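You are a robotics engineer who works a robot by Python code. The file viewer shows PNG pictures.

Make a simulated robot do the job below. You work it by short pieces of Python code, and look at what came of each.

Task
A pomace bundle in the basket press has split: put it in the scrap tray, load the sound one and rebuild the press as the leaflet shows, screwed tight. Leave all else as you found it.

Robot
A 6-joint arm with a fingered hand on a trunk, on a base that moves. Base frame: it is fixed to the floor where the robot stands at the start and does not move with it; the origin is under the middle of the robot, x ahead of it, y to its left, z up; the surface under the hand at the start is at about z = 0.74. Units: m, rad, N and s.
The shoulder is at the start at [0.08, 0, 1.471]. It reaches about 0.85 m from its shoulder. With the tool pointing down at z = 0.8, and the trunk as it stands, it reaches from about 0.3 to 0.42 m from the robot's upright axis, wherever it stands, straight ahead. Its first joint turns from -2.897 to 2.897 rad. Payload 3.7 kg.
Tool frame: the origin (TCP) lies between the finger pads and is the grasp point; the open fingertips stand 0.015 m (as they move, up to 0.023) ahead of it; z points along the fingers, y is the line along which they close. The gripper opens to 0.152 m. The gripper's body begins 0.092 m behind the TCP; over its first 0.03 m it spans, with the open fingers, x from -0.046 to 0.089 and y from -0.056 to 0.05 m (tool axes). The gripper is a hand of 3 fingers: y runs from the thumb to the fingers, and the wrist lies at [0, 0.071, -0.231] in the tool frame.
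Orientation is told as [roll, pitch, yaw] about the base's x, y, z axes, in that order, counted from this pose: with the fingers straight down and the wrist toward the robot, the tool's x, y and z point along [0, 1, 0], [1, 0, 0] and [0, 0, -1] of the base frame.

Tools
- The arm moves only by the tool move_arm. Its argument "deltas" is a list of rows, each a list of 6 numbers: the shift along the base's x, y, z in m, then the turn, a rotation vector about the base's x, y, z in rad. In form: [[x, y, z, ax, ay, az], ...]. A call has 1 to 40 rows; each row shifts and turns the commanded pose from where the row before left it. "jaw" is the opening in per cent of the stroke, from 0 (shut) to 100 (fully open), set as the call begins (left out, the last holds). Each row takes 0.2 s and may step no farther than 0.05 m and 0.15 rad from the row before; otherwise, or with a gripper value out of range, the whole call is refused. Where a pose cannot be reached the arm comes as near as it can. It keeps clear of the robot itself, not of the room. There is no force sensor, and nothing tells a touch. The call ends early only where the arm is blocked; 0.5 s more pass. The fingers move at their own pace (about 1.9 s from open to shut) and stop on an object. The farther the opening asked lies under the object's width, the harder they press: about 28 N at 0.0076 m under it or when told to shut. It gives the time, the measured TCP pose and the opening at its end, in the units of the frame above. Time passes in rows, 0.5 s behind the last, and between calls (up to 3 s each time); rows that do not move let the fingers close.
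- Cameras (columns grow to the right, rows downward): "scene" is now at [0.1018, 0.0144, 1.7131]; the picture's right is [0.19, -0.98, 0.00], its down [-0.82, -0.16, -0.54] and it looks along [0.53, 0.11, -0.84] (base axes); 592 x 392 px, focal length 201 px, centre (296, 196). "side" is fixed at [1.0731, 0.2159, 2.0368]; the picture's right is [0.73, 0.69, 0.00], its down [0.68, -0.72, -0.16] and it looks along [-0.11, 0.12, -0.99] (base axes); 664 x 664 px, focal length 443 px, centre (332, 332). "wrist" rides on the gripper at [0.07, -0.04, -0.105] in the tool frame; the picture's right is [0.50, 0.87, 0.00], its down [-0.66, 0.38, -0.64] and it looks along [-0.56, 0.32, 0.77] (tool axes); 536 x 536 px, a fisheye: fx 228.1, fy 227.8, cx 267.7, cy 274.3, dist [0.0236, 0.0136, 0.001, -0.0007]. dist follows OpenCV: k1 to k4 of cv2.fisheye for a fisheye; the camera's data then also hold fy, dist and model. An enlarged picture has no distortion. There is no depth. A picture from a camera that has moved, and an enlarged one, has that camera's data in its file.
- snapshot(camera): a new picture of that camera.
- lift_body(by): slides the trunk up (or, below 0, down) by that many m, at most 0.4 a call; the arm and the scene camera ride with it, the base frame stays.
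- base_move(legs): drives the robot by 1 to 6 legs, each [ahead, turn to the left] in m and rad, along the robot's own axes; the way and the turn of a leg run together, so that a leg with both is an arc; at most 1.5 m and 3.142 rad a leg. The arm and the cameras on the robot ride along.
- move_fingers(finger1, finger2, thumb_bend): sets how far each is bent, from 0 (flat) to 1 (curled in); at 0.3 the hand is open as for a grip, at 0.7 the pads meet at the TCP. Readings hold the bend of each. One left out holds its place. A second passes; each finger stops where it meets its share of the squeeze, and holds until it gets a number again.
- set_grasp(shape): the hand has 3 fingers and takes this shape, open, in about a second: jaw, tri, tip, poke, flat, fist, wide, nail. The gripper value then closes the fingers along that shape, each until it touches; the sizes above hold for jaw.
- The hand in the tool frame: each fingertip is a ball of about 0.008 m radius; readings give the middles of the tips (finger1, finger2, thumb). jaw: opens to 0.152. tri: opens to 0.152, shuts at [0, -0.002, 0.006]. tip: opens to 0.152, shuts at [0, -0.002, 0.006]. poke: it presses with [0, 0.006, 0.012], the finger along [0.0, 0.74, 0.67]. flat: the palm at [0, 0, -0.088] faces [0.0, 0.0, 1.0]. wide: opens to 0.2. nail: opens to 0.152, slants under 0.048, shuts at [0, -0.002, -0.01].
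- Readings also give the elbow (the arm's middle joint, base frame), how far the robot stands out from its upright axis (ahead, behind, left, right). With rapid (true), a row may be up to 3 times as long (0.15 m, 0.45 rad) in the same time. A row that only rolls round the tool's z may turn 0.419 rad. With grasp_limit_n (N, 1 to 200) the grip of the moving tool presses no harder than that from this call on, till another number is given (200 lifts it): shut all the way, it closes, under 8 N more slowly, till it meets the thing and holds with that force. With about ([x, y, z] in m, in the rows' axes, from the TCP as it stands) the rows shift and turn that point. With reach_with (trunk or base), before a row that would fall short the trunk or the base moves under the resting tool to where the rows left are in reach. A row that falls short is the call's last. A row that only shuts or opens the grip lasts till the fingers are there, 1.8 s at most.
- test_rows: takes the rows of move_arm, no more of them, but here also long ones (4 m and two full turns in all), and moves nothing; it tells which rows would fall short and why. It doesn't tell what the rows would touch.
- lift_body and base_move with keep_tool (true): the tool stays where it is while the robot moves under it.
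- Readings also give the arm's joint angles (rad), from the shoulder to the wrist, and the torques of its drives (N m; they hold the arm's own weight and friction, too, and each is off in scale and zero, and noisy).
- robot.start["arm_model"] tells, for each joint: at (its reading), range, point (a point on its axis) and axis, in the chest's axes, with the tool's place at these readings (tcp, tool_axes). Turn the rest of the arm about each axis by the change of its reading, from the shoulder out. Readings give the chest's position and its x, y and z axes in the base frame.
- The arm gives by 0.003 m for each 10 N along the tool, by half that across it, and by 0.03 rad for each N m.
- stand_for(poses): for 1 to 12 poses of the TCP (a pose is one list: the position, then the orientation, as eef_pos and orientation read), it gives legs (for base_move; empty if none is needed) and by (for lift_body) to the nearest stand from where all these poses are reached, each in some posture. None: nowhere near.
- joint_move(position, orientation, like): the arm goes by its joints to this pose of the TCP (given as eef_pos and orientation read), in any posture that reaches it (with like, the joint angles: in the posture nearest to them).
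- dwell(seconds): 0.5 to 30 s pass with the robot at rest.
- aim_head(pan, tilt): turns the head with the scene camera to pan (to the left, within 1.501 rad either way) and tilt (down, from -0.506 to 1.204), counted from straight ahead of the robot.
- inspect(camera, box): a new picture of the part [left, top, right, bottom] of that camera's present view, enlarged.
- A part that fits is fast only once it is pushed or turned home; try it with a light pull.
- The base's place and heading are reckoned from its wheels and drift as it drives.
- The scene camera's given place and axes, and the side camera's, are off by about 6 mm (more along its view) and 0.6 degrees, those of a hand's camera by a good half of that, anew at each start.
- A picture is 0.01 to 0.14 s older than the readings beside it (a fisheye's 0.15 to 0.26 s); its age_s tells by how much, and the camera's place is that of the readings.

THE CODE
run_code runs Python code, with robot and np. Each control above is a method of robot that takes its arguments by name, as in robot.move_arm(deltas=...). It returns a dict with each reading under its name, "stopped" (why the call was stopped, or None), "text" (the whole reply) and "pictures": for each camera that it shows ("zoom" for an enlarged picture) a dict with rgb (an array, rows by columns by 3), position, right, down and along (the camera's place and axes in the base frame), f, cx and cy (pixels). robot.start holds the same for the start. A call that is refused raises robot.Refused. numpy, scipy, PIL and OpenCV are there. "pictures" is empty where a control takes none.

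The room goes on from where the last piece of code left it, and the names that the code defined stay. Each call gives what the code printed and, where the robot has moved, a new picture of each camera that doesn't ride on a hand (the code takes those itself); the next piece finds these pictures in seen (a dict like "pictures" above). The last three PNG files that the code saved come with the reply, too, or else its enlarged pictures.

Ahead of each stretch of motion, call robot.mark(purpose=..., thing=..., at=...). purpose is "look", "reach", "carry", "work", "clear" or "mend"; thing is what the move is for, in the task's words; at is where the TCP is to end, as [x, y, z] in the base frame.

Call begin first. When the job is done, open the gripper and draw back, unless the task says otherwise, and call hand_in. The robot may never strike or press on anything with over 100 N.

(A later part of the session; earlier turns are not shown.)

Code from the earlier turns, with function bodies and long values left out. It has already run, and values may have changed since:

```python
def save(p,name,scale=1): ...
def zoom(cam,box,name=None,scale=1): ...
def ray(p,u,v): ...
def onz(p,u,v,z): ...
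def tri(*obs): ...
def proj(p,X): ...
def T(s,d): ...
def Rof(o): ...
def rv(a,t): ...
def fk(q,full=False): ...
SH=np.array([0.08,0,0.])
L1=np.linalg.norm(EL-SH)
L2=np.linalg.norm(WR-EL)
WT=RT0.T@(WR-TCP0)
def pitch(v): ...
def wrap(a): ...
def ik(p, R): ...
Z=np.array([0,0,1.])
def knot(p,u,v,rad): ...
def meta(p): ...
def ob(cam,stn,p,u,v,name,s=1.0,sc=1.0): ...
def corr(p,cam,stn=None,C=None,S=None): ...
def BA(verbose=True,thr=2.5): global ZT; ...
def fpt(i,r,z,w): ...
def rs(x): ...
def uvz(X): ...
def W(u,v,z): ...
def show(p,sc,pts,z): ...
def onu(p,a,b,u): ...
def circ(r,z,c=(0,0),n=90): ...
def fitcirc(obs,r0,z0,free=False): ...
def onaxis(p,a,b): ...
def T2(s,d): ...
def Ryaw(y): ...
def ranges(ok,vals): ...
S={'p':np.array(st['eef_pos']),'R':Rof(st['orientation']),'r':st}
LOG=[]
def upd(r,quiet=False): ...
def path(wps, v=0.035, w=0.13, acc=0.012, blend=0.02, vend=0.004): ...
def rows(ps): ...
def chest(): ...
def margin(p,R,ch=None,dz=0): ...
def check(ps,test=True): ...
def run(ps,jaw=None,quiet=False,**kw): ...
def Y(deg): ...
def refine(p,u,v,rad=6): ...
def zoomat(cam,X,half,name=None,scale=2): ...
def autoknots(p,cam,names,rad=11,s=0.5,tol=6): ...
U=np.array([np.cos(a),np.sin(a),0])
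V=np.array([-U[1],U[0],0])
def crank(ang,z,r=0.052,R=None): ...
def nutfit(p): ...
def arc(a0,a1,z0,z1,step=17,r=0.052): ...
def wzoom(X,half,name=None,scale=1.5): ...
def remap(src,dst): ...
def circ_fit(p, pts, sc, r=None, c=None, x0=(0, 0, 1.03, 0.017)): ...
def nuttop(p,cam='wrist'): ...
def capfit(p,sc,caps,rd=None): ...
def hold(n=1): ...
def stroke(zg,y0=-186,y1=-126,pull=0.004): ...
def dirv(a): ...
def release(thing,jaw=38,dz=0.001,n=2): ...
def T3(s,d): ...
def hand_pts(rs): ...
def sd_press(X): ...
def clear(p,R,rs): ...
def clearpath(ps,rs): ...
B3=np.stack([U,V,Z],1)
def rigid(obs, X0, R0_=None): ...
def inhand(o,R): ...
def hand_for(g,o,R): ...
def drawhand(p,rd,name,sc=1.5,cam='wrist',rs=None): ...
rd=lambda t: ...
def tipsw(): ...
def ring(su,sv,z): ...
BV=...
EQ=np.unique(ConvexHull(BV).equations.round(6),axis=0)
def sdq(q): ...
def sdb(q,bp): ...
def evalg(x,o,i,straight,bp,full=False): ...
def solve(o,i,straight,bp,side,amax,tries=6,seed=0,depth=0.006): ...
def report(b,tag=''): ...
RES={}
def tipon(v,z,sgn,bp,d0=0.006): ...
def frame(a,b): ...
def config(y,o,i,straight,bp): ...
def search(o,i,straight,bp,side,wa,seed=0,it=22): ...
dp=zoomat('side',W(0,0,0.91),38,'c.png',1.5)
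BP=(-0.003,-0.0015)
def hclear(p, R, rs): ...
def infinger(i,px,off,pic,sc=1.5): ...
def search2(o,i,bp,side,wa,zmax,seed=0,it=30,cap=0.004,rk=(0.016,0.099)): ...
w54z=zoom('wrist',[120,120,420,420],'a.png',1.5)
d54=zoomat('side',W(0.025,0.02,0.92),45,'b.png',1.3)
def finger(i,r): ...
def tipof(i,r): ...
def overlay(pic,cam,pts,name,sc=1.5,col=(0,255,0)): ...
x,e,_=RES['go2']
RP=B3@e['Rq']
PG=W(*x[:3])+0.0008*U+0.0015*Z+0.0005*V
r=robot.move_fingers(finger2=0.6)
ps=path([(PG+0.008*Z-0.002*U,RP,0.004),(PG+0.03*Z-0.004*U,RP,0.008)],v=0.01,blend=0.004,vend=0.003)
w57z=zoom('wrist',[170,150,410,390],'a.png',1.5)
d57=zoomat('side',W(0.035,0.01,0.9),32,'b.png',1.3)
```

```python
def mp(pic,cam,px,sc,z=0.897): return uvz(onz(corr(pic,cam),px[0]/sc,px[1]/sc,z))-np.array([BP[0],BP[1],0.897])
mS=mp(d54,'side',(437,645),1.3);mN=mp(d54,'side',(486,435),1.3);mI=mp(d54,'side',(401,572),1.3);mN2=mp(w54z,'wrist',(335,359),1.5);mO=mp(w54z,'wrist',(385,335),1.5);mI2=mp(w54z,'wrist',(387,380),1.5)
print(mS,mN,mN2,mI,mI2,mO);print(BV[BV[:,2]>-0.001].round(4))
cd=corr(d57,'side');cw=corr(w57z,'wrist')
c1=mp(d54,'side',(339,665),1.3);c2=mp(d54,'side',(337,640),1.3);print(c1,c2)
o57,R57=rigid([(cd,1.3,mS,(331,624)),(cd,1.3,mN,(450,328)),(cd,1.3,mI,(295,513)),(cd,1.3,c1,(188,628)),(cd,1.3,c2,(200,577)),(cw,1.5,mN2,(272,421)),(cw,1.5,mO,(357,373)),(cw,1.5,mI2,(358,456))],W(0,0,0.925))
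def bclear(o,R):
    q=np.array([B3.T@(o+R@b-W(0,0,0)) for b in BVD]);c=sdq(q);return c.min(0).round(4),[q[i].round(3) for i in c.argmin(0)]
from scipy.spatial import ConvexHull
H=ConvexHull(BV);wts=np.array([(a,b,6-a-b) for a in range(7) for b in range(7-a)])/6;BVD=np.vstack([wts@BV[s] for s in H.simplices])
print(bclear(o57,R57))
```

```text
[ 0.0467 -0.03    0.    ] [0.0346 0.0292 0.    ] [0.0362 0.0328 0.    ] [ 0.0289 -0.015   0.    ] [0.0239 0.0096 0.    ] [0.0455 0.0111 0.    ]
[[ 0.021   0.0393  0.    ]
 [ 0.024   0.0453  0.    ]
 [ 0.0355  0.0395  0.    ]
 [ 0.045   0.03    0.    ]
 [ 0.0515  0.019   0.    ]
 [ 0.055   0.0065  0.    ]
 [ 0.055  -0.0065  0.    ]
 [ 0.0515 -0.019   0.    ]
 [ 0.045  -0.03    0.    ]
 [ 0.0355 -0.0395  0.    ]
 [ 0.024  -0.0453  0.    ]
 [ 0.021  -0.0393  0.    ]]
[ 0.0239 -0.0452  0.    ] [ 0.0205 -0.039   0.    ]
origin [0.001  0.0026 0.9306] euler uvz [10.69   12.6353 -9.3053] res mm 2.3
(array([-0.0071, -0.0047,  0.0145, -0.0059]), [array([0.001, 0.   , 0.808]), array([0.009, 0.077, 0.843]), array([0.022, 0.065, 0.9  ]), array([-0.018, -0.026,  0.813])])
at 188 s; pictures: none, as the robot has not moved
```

```python
save(dp,'a.png',1.3);print(dp['rgb'].shape,dp['f'])
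w57b=zoom('wrist',[200,210,340,350],'b.png',1.5)
s57=zoomat('scene',W(0.02,-0.01,0.92),22,'c.png',1.6)
```

```text
(664, 664, 3) 3870.0
at 188 s; pictures: a.png, b.png, c.png
```

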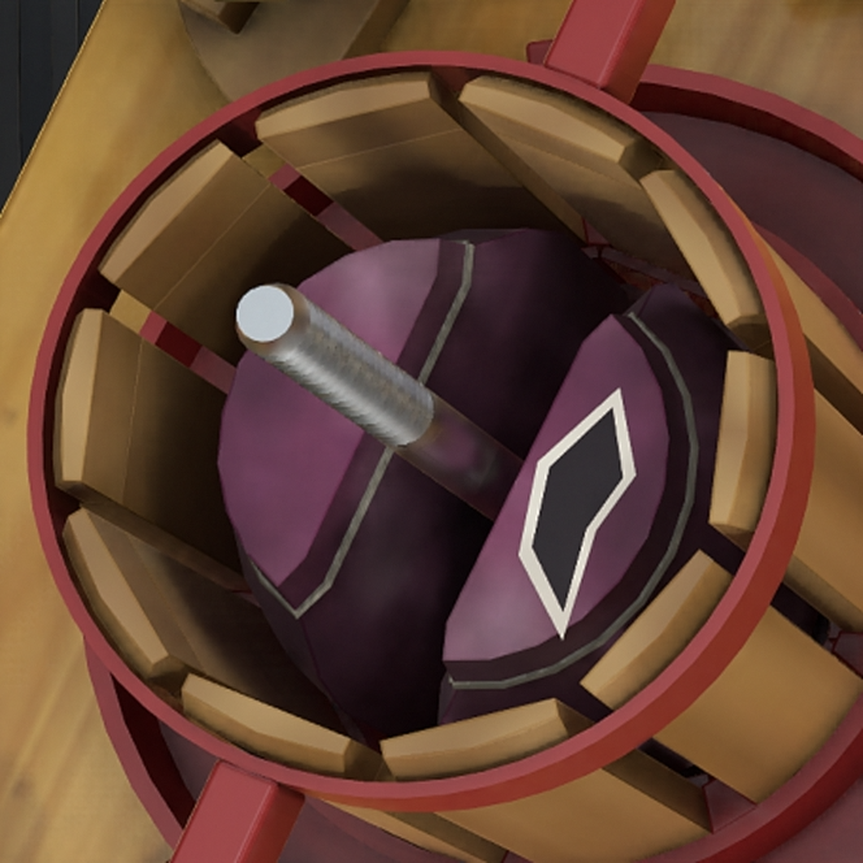

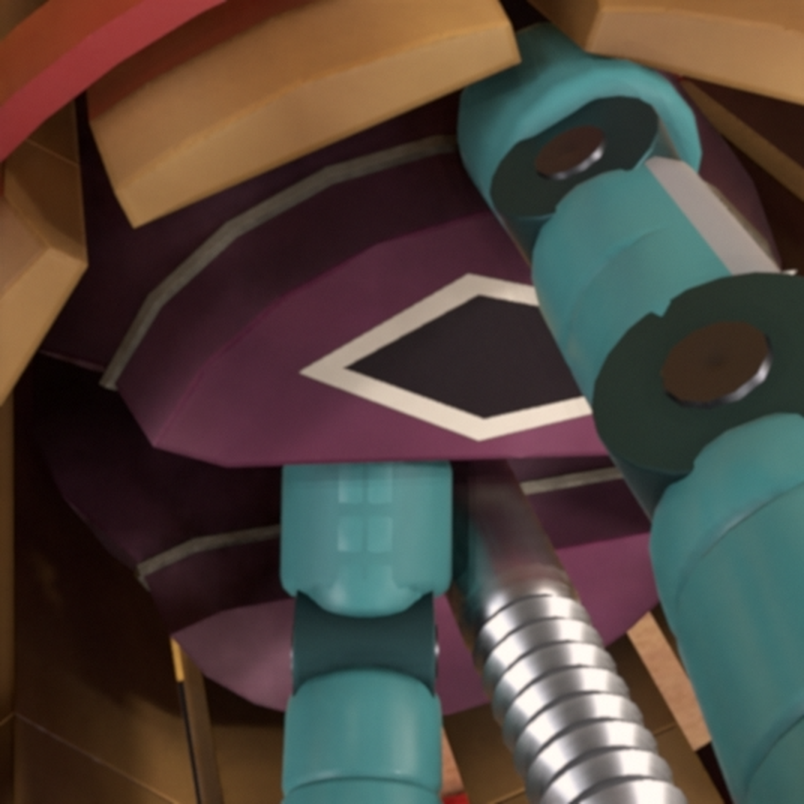

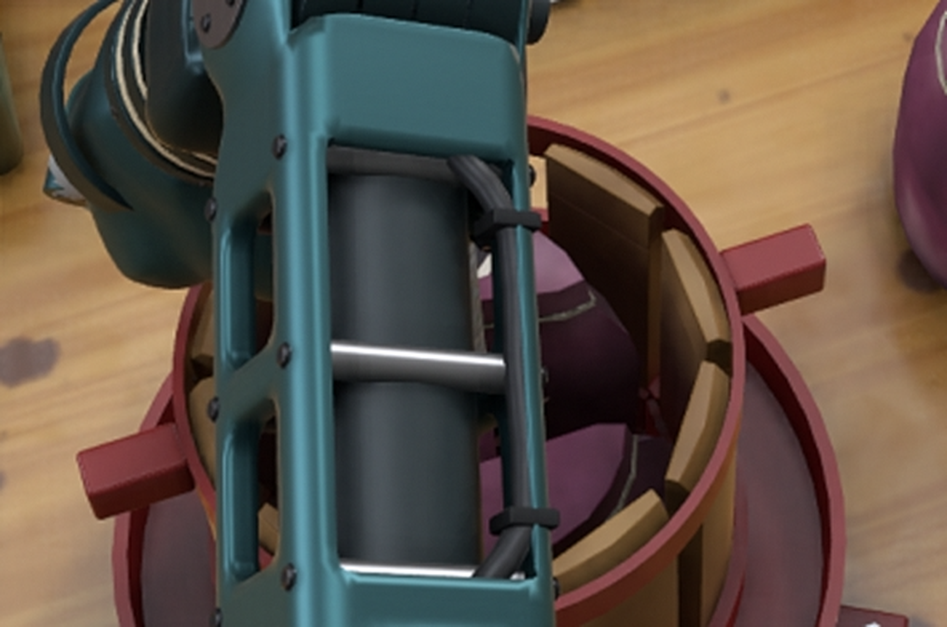

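```python
for zd in (0.897,0.899): print([mp(dp,'side',px,1.3,zd).round(4) for px in [(563,639),(620,388),(636,476),(538,462),(519,554)]])
print(mp(w54z,'wrist',(335,359),1.5,0.899),mp(w54z,'wrist',(385,335),1.5,0.899))
zd=0.8975
mS,mN,mO,mI1,mI=[mp(dp,'side',px,1.3,zd) for px in [(563,639),(620,388),(636,476),(538,462),(519,554)]]
cw=corr(w57b,'wrist');cs=corr(s57,'scene')
cN1,cN2,cS1,cS2=[0.024,0.0453,0],[0.021,0.0393,0],[0.024,-0.0453,0],[0.021,-0.0393,0]
o57,R57=rigid([(cd,1.3,mS,(331,624)),(cd,1.3,mI,(295,513)),(cd,1.3,cS1,(188,628)),(cd,1.3,cS2,(200,577)),(cw,1.5,mN,(299,372)),(cw,1.5,mO,(471,273)),(cw,1.5,mI1,(479,440)),(cw,1.5,cN1,(155,445)),(cw,1.5,cN2,(231,466))],W(0,0,0.925))
print(bclear(o57,R57))
tb=(S['pm']+np.array(S['r']['fingertips'])@S['Rm'].T-o57)@R57;print('tips in bundle',tb, (tb@EQ[:,:3].T+EQ[:,3]).max(1))
print(proj(cs,[o57+R57@np.array(c) for c in (cS1,cS2)])*1.6)
```

```text
[array([ 0.0467, -0.03  ,  0.    ]), array([0.0342, 0.0296, 0.    ]), array([0.0464, 0.0117, 0.    ]), array([0.0237, 0.0062, 0.    ]), array([ 0.0288, -0.0154,  0.    ])]
[array([ 0.0474, -0.0302,  0.002 ]), array([0.035 , 0.0294, 0.002 ]), array([0.0472, 0.0115, 0.002 ]), array([0.0245, 0.006 , 0.002 ]), array([ 0.0295, -0.0156,  0.002 ])]
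[0.0372 0.033  0.002 ] [0.0463 0.0116 0.002 ]
origin [-0.0003  0.0033  0.9223] euler uvz [ 2.0391  0.0721 -8.9708] res mm 2.9
(array([0.0041, 0.0042, 0.0213, 0.0157]), [array([0.012, 0.003, 0.878]), array([0.042, 0.054, 0.814]), array([0.042, 0.046, 0.899]), array([ 0.004, -0.048,  0.854])])
tips in bundle [[ 0.0591  0.0043 -0.0078]
 [ 0.0145  0.0167 -0.0097]
 [ 0.0696  0.0797 -0.0156]] [0.0023 0.0042 0.048 ]
[[582.7643 283.0005]
 [565.5895 294.3775]]
at 188 s; pictures: none, as the robot has not moved
```

```python
ps=path([(PG+0.09*Z-0.003*U-0.002*V,RP,0.016)],v=0.016,blend=0.0,vend=0.005,acc=0.005)
run(ps);print(S['r']['fingertips']);print(tipsw())
w58b=zoom('wrist',[200,210,340,350],'a.png',1.5)
d58=zoomat('side',W(0.035,0.01,0.96),38,'b.png',1.3)
s58=zoomat('scene',W(0.02,-0.01,0.95),26,'c.png',1.6)
```

```text
t 189.3 stop None uvz [0.0491 0.0165 0.9853] err [ 0.0002 -0.0016 -0.0009] [ 0.0042  0.0044 -0.0048] w 0.0621 bend [0.58, 0.57, 0.42] chest 1.4702 
 q [0.742, 0.309, 0.0, 1.632, 0.476, -1.593, 1.838] tq [0.92, 15.9, -0.13, 9.19, 0.55, 0.43, -0.29]
[[0.0173, 0.0105, 0.0157], [-0.0281, 0.0159, 0.0078], [-0.0004, -0.0632, 0.0053]]
[[ 0.0601 -0.0045  0.9755]
 [ 0.0179  0.0148  0.9741]
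 [ 0.0821  0.0685  0.9704]]
at 189 s; pictures: scene, side, a.png, b.png, c.png
```

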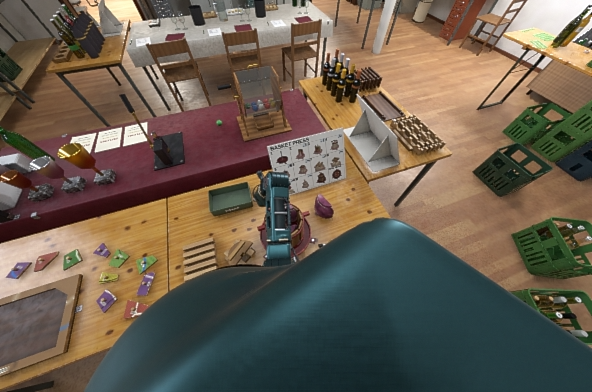

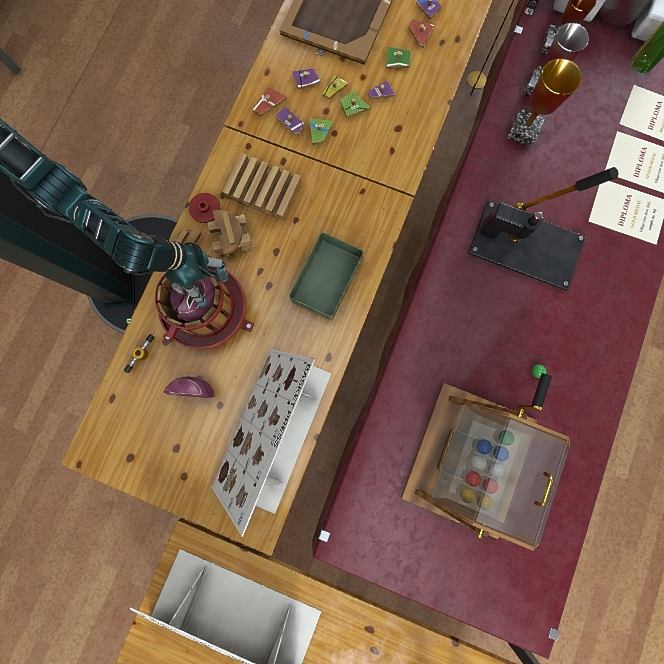

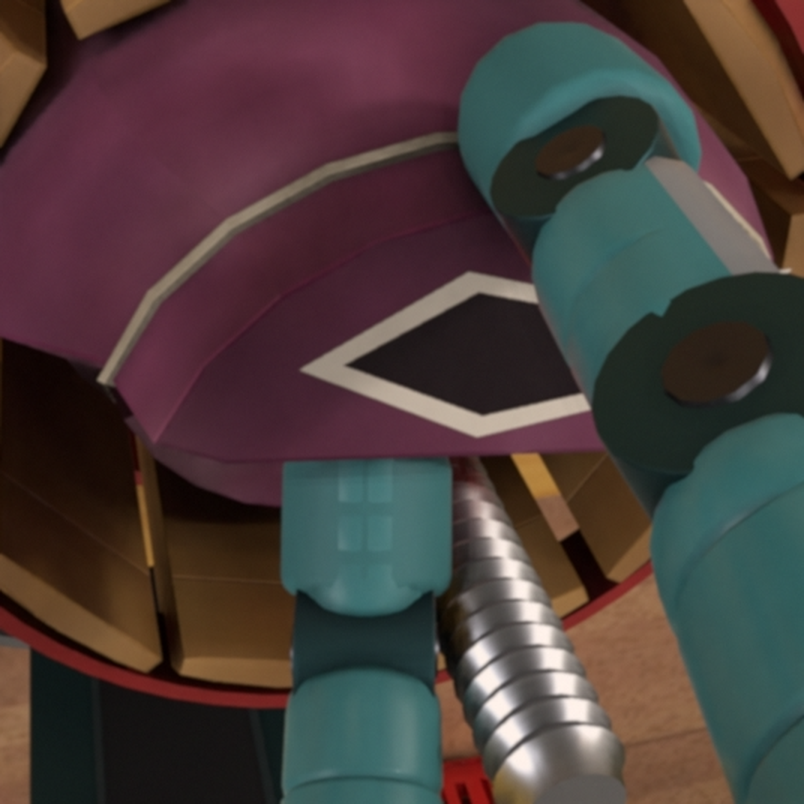

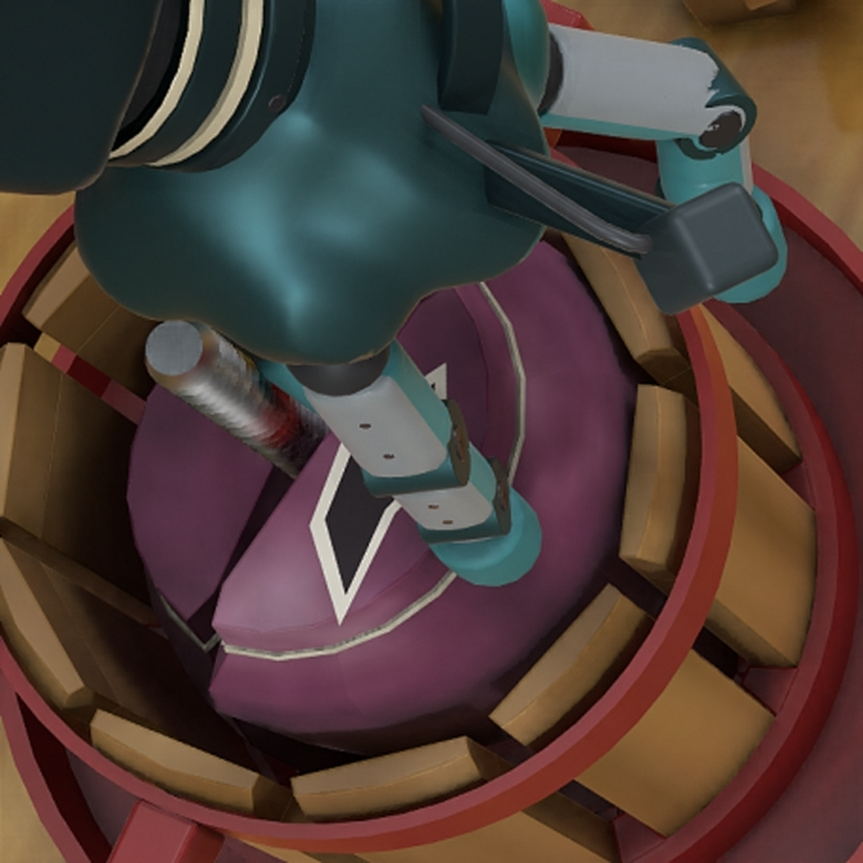

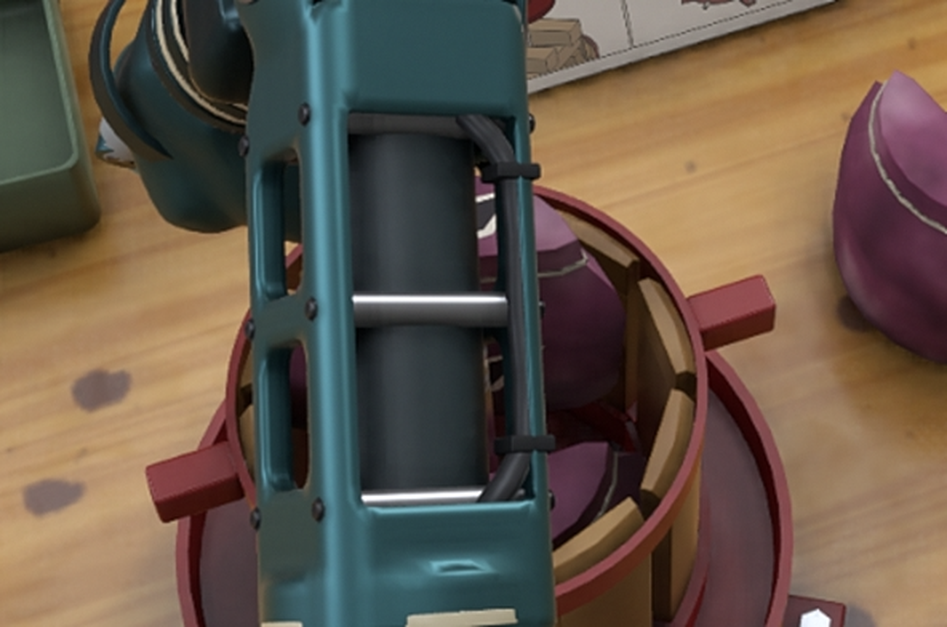

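```python
dT=zoomat('side',W(0.28,0.235,0.77),60,'a.png',1.3)
sT=zoomat('scene',W(0.28,0.235,0.77),25,'b.png',1.6)
```

```text
at 189 s; pictures: a.png, b.png
```

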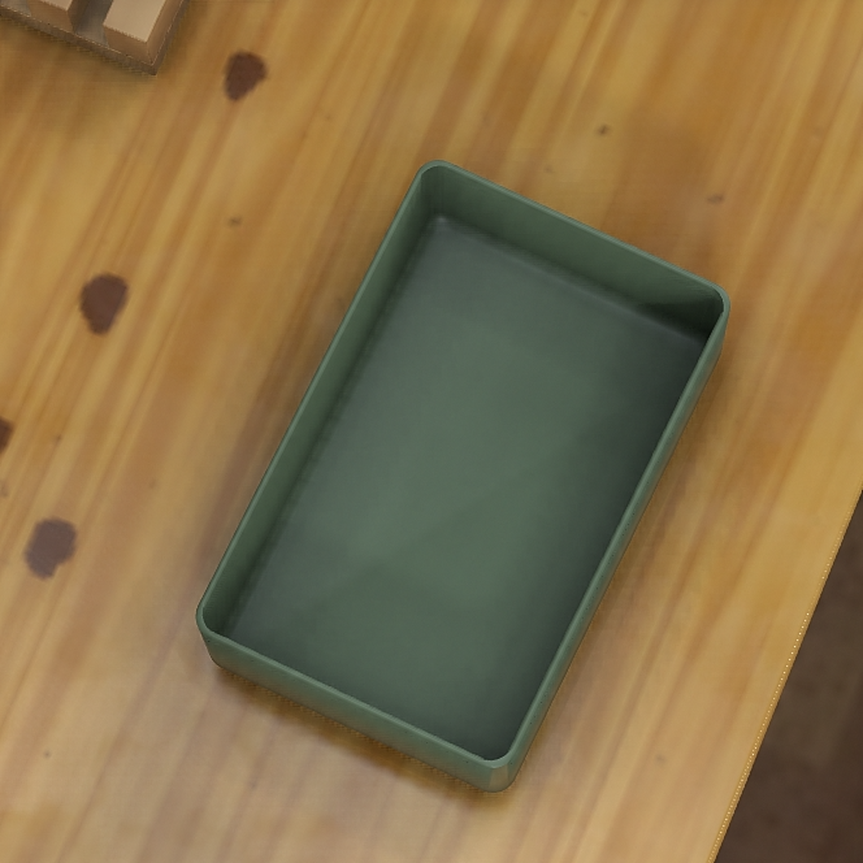

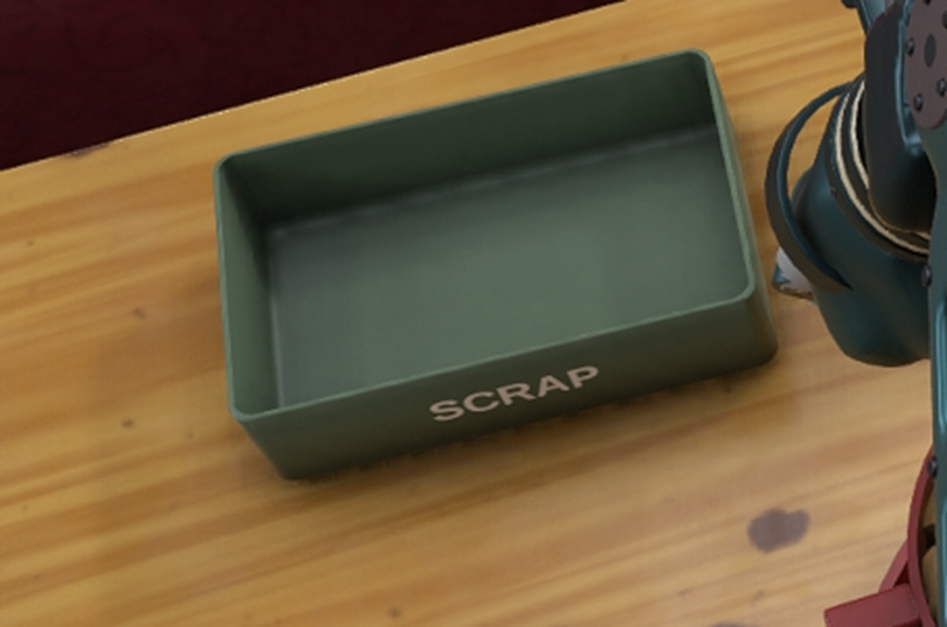

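```python
cd=corr(dT,'side');cs=corr(sT,'scene')
for s,d in [((234,415),(431,164)),((220,160),(726,294)),((705,53),(503,762)),((751,292),(200,622))]:
    X,e=tri((cs,s[0]/1.6,s[1]/1.6),(cd,d[0]/1.3,d[1]/1.3));print(uvz(X),e)
show(cd,1.3,[(440,215),(232,632),(708,340)],0.747)
# in-hand pose of the bundle (frame origin on the press axis at the top's height)
GB=(RP.T@(o57-(PG+0.028*Z-0.0044*U-0.0004*V)),RP.T@R57)
cB=np.array([0.037,0,0])
def handB(u,v,ztop,ang,tilt=None):
    R=rv(Z,np.radians(ang))@rv(U,np.radians(1.5))@B3
    if tilt is not None: R=rv(V,np.radians(tilt))@R
    return hand_for(GB,W(u,v,ztop)-R@cB,R)
for ang in (-9,-20,-30):
    for (u,v) in [(0.04,0),(0.12,0.05),(0.2,0.12),(0.255,0.215)]:
        p,R=handB(u,v,1.06,ang);print(ang,u,v,uvz(p),[round(margin(p+[0,0,0],R,dz=dz)[1],2) for dz in (0,-0.04)],end=' | ')
    print([round(margin(*handB(0.255,0.215,0.865,ang),dz=dz)[1],2) for dz in (-0.15,-0.2,-0.25,-0.3)])
```

```text
[0.2406 0.3315 0.8028] [0.0008, 0.0008]
[0.3727 0.3228 0.8037] [0.0006, 0.0006]
[0.3603 0.1092 0.8004] [0.0016, 0.0016]
[0.2267 0.1176 0.8021] [0.0007, 0.0007]
(440, 215) [0.2431 0.3308 0.747 ]
(232, 632) [0.2308 0.1296 0.747 ]
(708, 340) [0.3693 0.3216 0.747 ]
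-9 0.04 0 [0.0519 0.022  1.0617] [np.float64(0.19), np.float64(0.07)] | -9 0.12 0.05 [0.1319 0.072  1.0617] [np.float64(0.37), np.float64(0.26)] | -9 0.2 0.12 [0.2119 0.142  1.0617] [np.float64(0.66), np.float64(0.54)] | -9 0.255 0.215 [0.2669 0.237  1.0617] [-9, -9] | [-9, -9, -9, -9]
-20 0.04 0 [0.0559 0.0194 1.0617] [np.float64(0.26), np.float64(0.14)] | -20 0.12 0.05 [0.1359 0.0694 1.0617] [np.float64(0.45), np.float64(0.33)] | -20 0.2 0.12 [0.2159 0.1394 1.0617] [np.float64(0.74), np.float64(0.62)] | -20 0.255 0.215 [0.2709 0.2344 1.0617] [-9, -9] | [-9, -9, -9, -9]
-30 0.04 0 [0.059  0.0163 1.0617] [np.float64(0.32), np.float64(0.2)] | -30 0.12 0.05 [0.139  0.0663 1.0617] [np.float64(0.51), np.float64(0.39)] | -30 0.2 0.12 [0.219  0.1363 1.0617] [np.float64(0.57), np.float64(0.55)] | -30 0.255 0.215 [0.274  0.2313 1.0617] [-9, -9] | [-9, -9, -9, -9]
at 189 s; pictures: none, as the robot has not moved
```

```python
print(L1,L2,WT,SH)
c_,A_c=chest()
def wd(p,R,dz):
    w=A_c.T@(p-c_-[0,0,dz])+A_c.T@R@WT-SH;return np.hypot(w[0],w[1]).round(3),np.linalg.norm(w).round(3)
for ang in (15,5,-4,-15):
  for tilt in (0,-5):
    print(ang,tilt,[(round(margin(*handB(0.272,0.20,0.865,ang,tilt),dz=dz)[1],2),float(wd(*handB(0.272,0.20,0.865,ang,tilt),dz)[1])) for dz in (-0.2,-0.25,-0.3,-0.35,-0.4)])
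print(wd(*handB(0.272,0.20,0.865,-4),0))
```

```text
0.34296741827759675 0.26402282098333846 [ 0.      0.0706 -0.2306] [0.08 0.   0.  ]
15 0 [(-9, 0.635), (-9, 0.623), (-9, 0.616), (-9, 0.612), (-9, 0.612)]
15 -5 [(-9, 0.617), (np.float64(0.37), 0.605), (np.float64(0.58), 0.596), (np.float64(0.51), 0.592), (np.float64(0.44), 0.592)]
5 0 [(-9, 0.637), (-9, 0.625), (-9, 0.618), (-9, 0.614), (-9, 0.614)]
5 -5 [(-9, 0.619), (np.float64(0.25), 0.607), (np.float64(0.54), 0.598), (np.float64(0.61), 0.594), (np.float64(0.53), 0.594)]
-4 0 [(-9, 0.64), (-9, 0.629), (-9, 0.621), (-9, 0.617), (-9, 0.618)]
-4 -5 [(-9, 0.622), (-9, 0.61), (np.float64(0.47), 0.602), (np.float64(0.56), 0.597), (np.float64(0.56), 0.597)]
-15 0 [(-9, 0.645), (-9, 0.634), (-9, 0.627), (-9, 0.623), (-9, 0.623)]
-15 -5 [(-9, 0.628), (-9, 0.616), (-9, 0.607), (np.float64(0.43), 0.603), (np.float64(0.43), 0.603)]
(np.float64(0.617), np.float64(0.72))
at 189 s; pictures: none, as the robot has not moved
```

```python
P1=handB(0.205,0.15,1.03,-6,-3);PT1=handB(0.266,0.195,0.94,-4,-4);PT2=handB(0.268,0.195,0.868,-4,-4)
print([round(margin(*P1,dz=dz)[1],2) for dz in np.arange(0,-0.35,-0.04)])
for P in (PT1,PT2): print([ (round(margin(*P,dz=dz)[1],2),float(wd(*P,dz)[1])) for dz in (-0.28,-0.3,-0.32,-0.34)],uvz(P[0]))
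top_=(PG+0.168*Z-0.002*U-0.002*V,RP)
ps=path([(*top_,0.02),(handB(0.10,0.045,1.068,-8,0)),(*P1,)],v=0.026,blend=0.012,vend=0.005,acc=0.006)
check(ps,False)
for p,R in ps:
    o=p+R@GB[0];print(uvz(o+R@GB[1]@cB),bclear(o,R@GB[1])[0])
q_,m_=margin(*P1,dz=-0.32);print(q_)
```

```text
[np.float64(0.79), np.float64(0.66), np.float64(0.54), np.float64(0.44), np.float64(0.35), np.float64(0.28), np.float64(0.21), np.float64(0.15), np.float64(0.11)]
[(np.float64(0.61), 0.594), (np.float64(0.6), 0.594), (np.float64(0.58), 0.594), (np.float64(0.55), 0.596)] [0.2758 0.218  0.9424]
[(np.float64(0.43), 0.603), (np.float64(0.5), 0.6), (np.float64(0.54), 0.598), (np.float64(0.57), 0.597)] [0.2778 0.218  0.8704]
16 rows; margins [0.38 0.33 0.28 0.22 0.19 0.21 0.25 0.29 0.34 0.41 0.48 0.56 0.64 0.7  0.76 0.79]
[ 0.0378 -0.004   0.9939] [0.0054 0.0046 0.0144 0.0225]
[ 0.038  -0.004   1.0088] [0.0056 0.0045 0.014  0.026 ]
[ 0.0382 -0.004   1.0273] [0.0058 0.0044 0.0135 0.0307]
[ 0.0385 -0.004   1.046 ] [0.006  0.0062 0.0164 0.0371]
[ 0.0421 -0.0013  1.0607] [0.01   0.0161 0.0234 0.0449]
[0.0577 0.0112 1.0641] [0.0226 0.0176 0.0228 0.0577]
[0.0767 0.0264 1.0658] [0.0392 0.0189 0.0237 0.0768]
[0.0956 0.0416 1.0673] [0.0559 0.0203 0.0249 0.0958]
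[0.1129 0.0579 1.0633] [0.0742 0.0164 0.0207 0.1127]
[0.1297 0.0747 1.0573] [0.0946 0.0265 0.0243 0.1288]
[0.1464 0.0914 1.0512] [0.1163 0.0457 0.0423 0.145 ]
[0.1632 0.1082 1.0451] [0.1387 0.0668 0.0631 0.1611]
[0.179  0.124  1.0394] [0.16   0.0878 0.0843 0.1763]
[0.1913 0.1363 1.035 ] [0.1768 0.1043 0.1012 0.1881]
[0.2    0.145  1.0318] [0.1887 0.1161 0.1131 0.198 ]
[0.205 0.15  1.03 ] [0.1956 0.1229 0.12   0.204 ]
[ 0.374   1.279   0.      1.1573  0.3532 -1.8952  2.2455]
at 189 s; pictures: none, as the robot has not moved
```

```python
robot.mark(purpose='carry',thing='split pomace bundle',at=list(map(float,PT2[0])))
run(ps);print(S['r']['fingertips'])
w59b=zoom('wrist',[200,210,340,350],'a.png',1.5)
d59=zoomat('side',W(0.2,0.15,0.98),50,'b.png',1.3)
s59=zoomat('scene',W(0,0,0.9),30,'c.png',1.6)
```

```text
t 193.5 stop None uvz [0.2158 0.1721 1.0306] err [ 0.0004 -0.0004 -0.0017] [ 0.0025  0.008  -0.0021] w 0.0622 bend [0.58, 0.58, 0.42] chest 1.4702 
 q [0.375, 0.808, 0.0, 0.901, 0.363, -1.215, 2.002] tq [1.05, 22.72, 0.07, 9.49, 0.2, 0.59, -0.42]
[[0.0186, 0.011, 0.0156], [-0.0265, 0.0149, 0.007], [-0.0004, -0.0632, 0.0053]]
at 194 s; pictures: scene, side, a.png, b.png, c.png
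```

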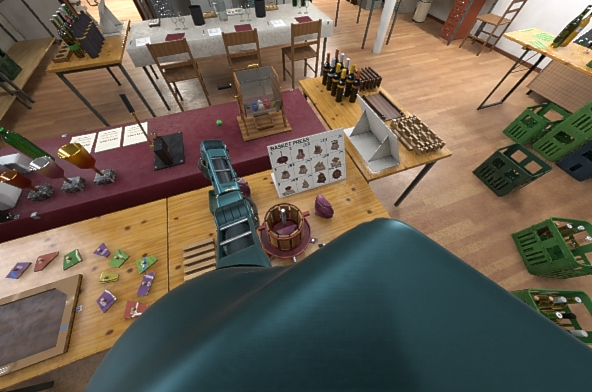

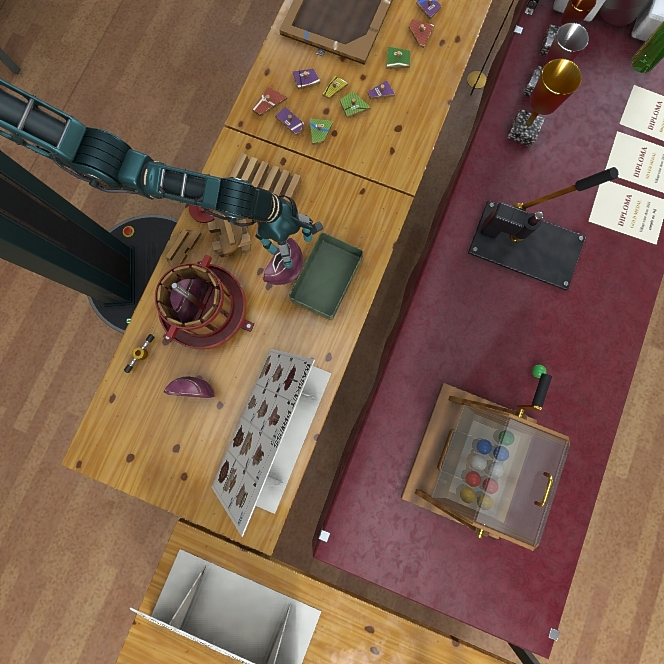

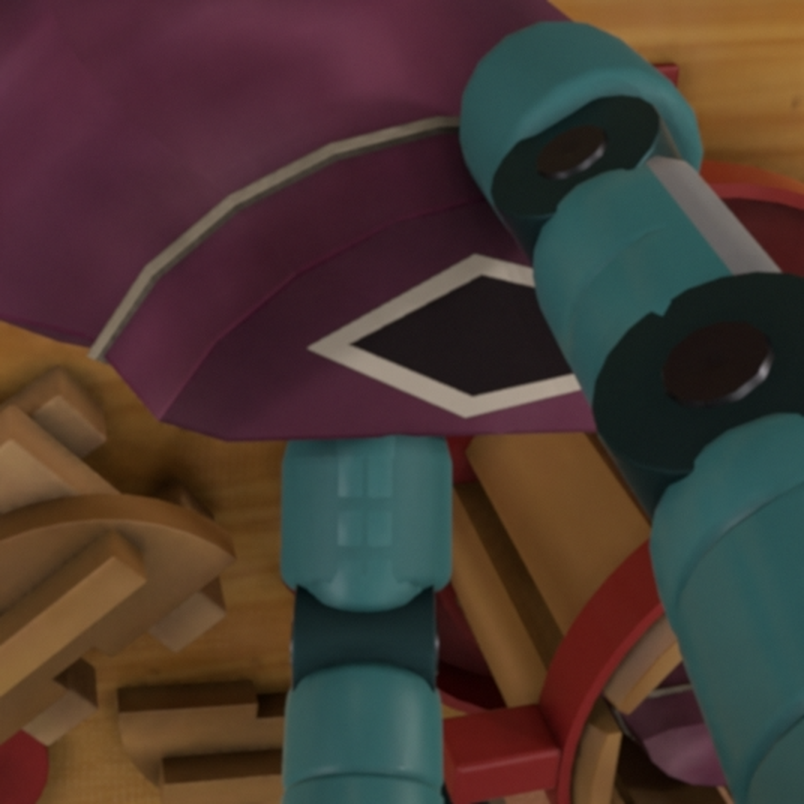

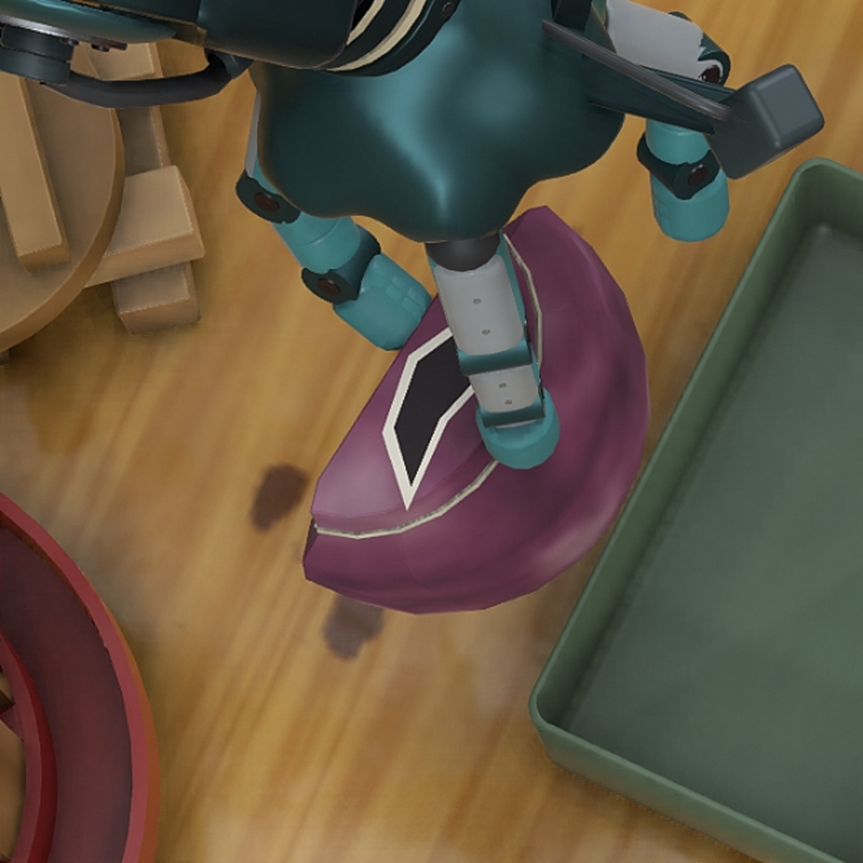

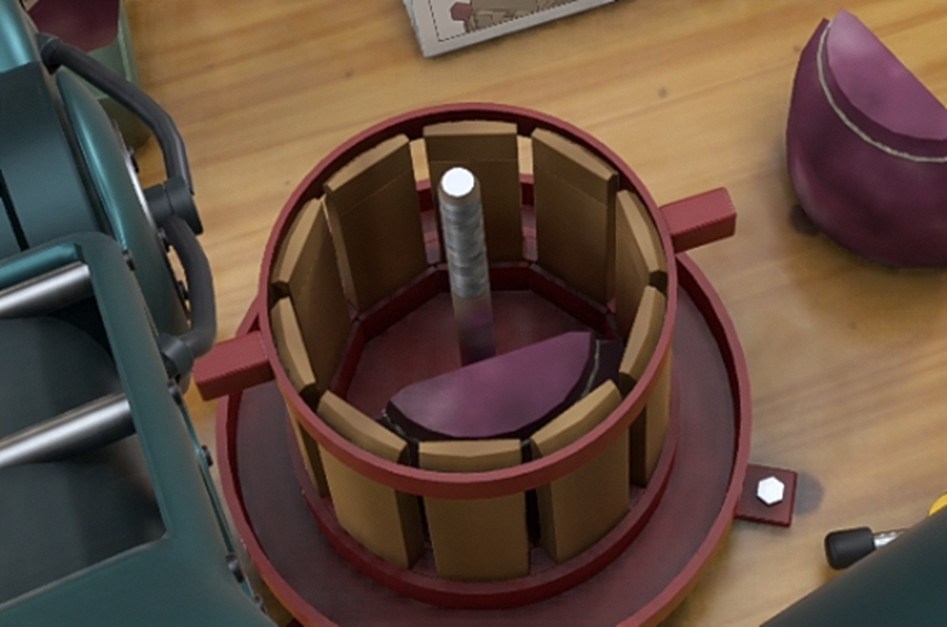

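```python
cw=corr(w59b,'wrist');cd=corr(d59,'side')
o59,R59=rigid([(cd,1.3,mS,(409,510)),(cd,1.3,mI,(384,430)),(cd,1.3,mI1,(411,359)),(cd,1.3,cS1,(311,511)),(cd,1.3,cS2,(318,479)),(cw,1.5,mO,(478,255)),(cw,1.5,mI1,(467,417)),(cw,1.5,cN1,(160,420)),(cw,1.5,cN2,(228,440))],W(0.17,0.15,1.03))
tb=(S['pm']+np.array(S['r']['fingertips'])@S['Rm'].T-o59)@R59;print('tips in bundle',tb, (tb@EQ[:,:3].T+EQ[:,3]).max(1))
# same points for the earlier state, for comparison
l=[l for l in LOG if abs(l['time_s']-189.3)<0.06][0];pm=np.array(l['eef_pos']);Rm=Rof(l['orientation'])
cw=corr(w58b,'wrist');cd=corr(d58,'side')
o58,R58=rigid([(cd,1.3,mS,(341,624)),(cd,1.3,mI,(310,523)),(cd,1.3,cS1,(212,623)),(cd,1.3,cS2,(226,578)),(cw,1.5,mO,(471,271)),(cw,1.5,mI1,(477,437)),(cw,1.5,cN1,(155,443)),(cw,1.5,cN2,(229,462))],W(0,0,0.98))
print((pm+np.array(l['fingertips'])@Rm.T-o58)@R58)
w59c=zoom('wrist',[200,210,340,350],'a.png',1.5);print(np.abs(w59c['rgb'].astype(int)-w59b['rgb']).mean())
```

```text
origin [0.1723 0.1571 1.0254] euler uvz [ 12.8741  -1.1634 -12.4303] res mm 2.4
tips in bundle [[ 0.0568  0.0049 -0.0056]
 [ 0.0116  0.013  -0.0098]
 [ 0.0576  0.0788 -0.0281]] [0.0005 0.007  0.0372]
origin [0.0025 0.001  0.9848] euler uvz [  5.8368   2.2372 -11.6747] res mm 3.1
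[[ 0.0578  0.0055 -0.0077]
 [ 0.0127  0.0155 -0.0119]
 [ 0.0649  0.0806 -0.0202]]
12.263059701492537
at 194 s; pictures: a.png
```

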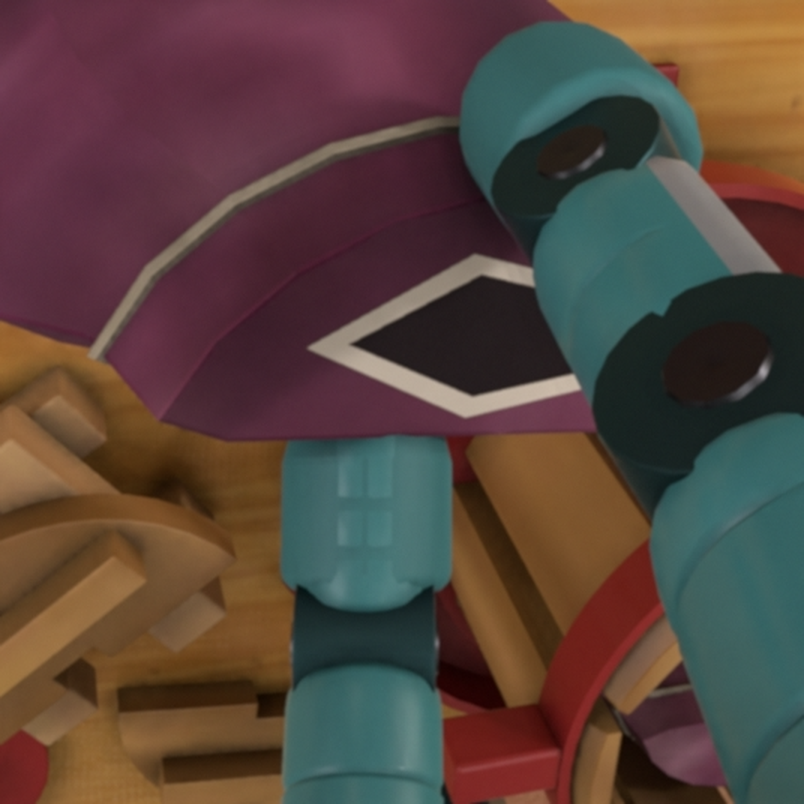

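```python
GB2=inhand(o59,R59)
TC=np.array([0.300,0.220]);ta=np.radians(-3.7)
def tray(p,R,g=GB2):
    o=p+R@g[0];Rb_=R@g[1];q=np.array([uvz(o+Rb_@b) for b in BVD]);a=(q[:,:2]-TC)@np.array([[np.cos(ta),-np.sin(ta)],[np.sin(ta),np.cos(ta)]])
    lo=q[q[:,2]<q[:,2].min()+0.058];al=a[q[:,2]<q[:,2].min()+0.058]
    return 'zmin %.4f near %.4f far %.4f right %.4f left %.4f'%(q[:,2].min(),al[:,0].min()+0.066,0.066-al[:,0].max(),al[:,1].min()+0.107,0.107-al[:,1].max())
for ang in (-4,0,4):
    P=handB(0.268,0.195,0.872,ang,-4);print(ang,tray(*P),[(round(margin(*P,dz=dz)[1],2),float(wd(*P,dz)[1])) for dz in (-0.28,-0.3,-0.32)])
print(BV[BV[:,2]<-0.116].round(3))
```

```text
-4 zmin 0.7423 near 0.0135 far 0.0576 right 0.0379 left 0.0498 [(np.float64(0.46), 0.603), (np.float64(0.52), 0.6), (np.float64(0.56), 0.598)]
0 zmin 0.7424 near 0.0159 far 0.0597 right 0.0363 left 0.0507 [(np.float64(0.5), 0.601), (np.float64(0.55), 0.598), (np.float64(0.59), 0.596)]
4 zmin 0.7426 near 0.0159 far 0.0613 right 0.0350 left 0.0520 [(np.float64(0.53), 0.6), (np.float64(0.58), 0.597), (np.float64(0.61), 0.595)]
[[ 0.013  0.05  -0.117]
 [ 0.018  0.058 -0.117]
 [ 0.034  0.051 -0.117]
 [ 0.048  0.038 -0.117]
 [ 0.058  0.024 -0.117]
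 [ 0.063  0.008 -0.117]
 [ 0.063 -0.008 -0.117]
 [ 0.058 -0.024 -0.117]
 [ 0.048 -0.038 -0.117]
 [ 0.034 -0.051 -0.117]
 [ 0.018 -0.058 -0.117]
 [ 0.013 -0.05  -0.117]]
at 194 s; pictures: none, as the robot has not moved
```

```python
PT1=handB(0.269,0.195,0.955,2,-4);PT2=handB(0.271,0.195,0.880,2,-4)
robot.mark(purpose='carry',thing='split pomace bundle',at=list(map(float,PT2[0])))
r=robot.lift_body(by=-0.30,keep_tool=True);upd(r);print(r['fingertips'],r['text'][:200])
w60b=zoom('wrist',[200,210,340,350],'a.png',1.5)
ps=path([handB(0.255,0.188,0.985,1,-4),PT1,(*PT2,0.014)],v=0.022,blend=0.015,vend=0.004,acc=0.006)
check(ps,False)
if abs(r['fingertips'][1][0]+0.0265)<0.002 and min(margin(*a)[1] for a in ps)>0.05:
    run(ps);print(S['r']['fingertips'])
    w61b=zoom('wrist',[200,210,340,350],'b.png',1.5)
    d61=zoomat('side',W(0.28,0.21,0.83),50,'c.png',1.3)
```

```text
t 198.5 stop None uvz [0.2153 0.1723 1.0334] err [-0.0001 -0.0004  0.0011] [ 0.003   0.004  -0.0026] w 0.057 bend [0.62, 0.64, 0.42] chest 1.1729 
 q [0.375, 1.234, 0.0, 1.178, 0.356, -1.871, 2.243] tq [0.68, 20.84, 0.18, 6.06, 0.09, 0.48, -0.21]
[[0.0119, 0.0075, 0.0156], [-0.0185, 0.011, 0.0043], [-0.0004, -0.0632, 0.0053]] time_s: 198.5
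eef_pos: [0.7522, 0.3979, 1.0334]
orientation: [0.273, -0.138, -1.695]
grip_width: 0.057
shape: fingers
bend: [0.62, 0.64, 0.42]
fingertips: [[0.0119, 0.0075, 0.0156], [-0.0185, 0.011, 0
13 rows; margins [0.16 0.2  0.27 0.35 0.43 0.51 0.56 0.59 0.59 0.57 0.55 0.52 0.51]
at 199 s; pictures: scene, side, a.png
```

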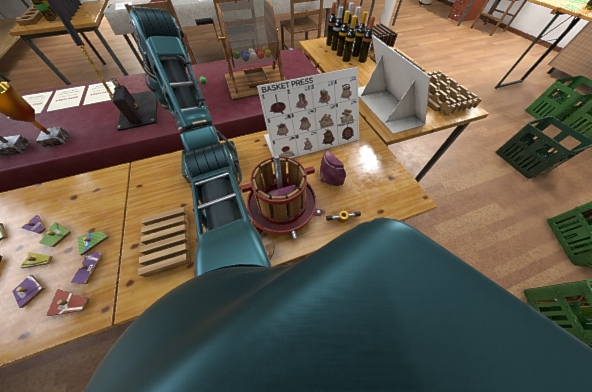

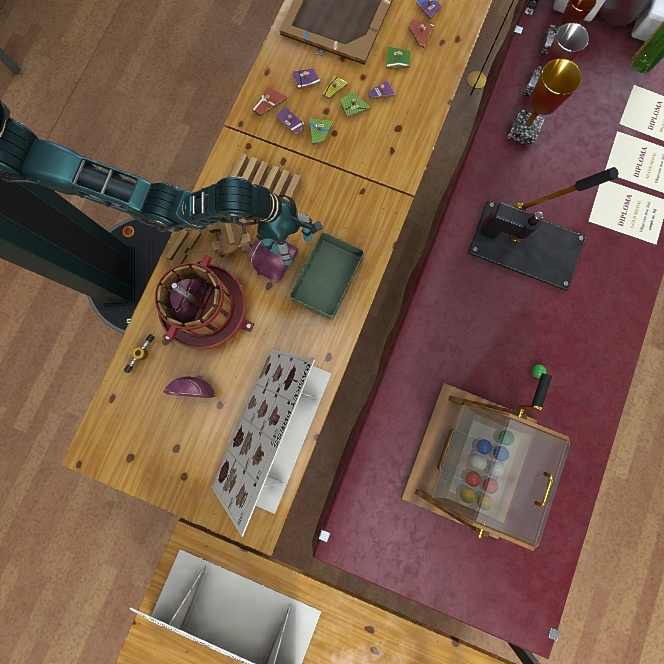

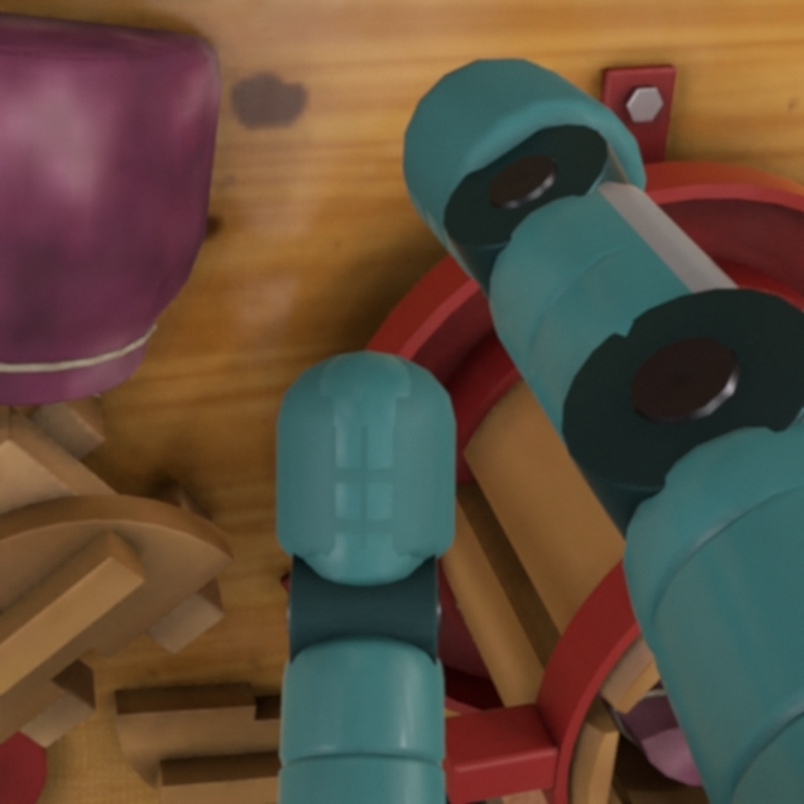

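```python
d60=zoomat('side',W(0.11,0.21,0.78),62,'a.png',1.3)
w60=robot.snapshot(camera='wrist')['pictures']['wrist'];save(w60,'b.png',1.6)
w60z=wzoom(W(0.1,0.2,0.77),70,'c.png',1.5)
```

```text
at 199 s; pictures: a.png, b.png, c.png
```

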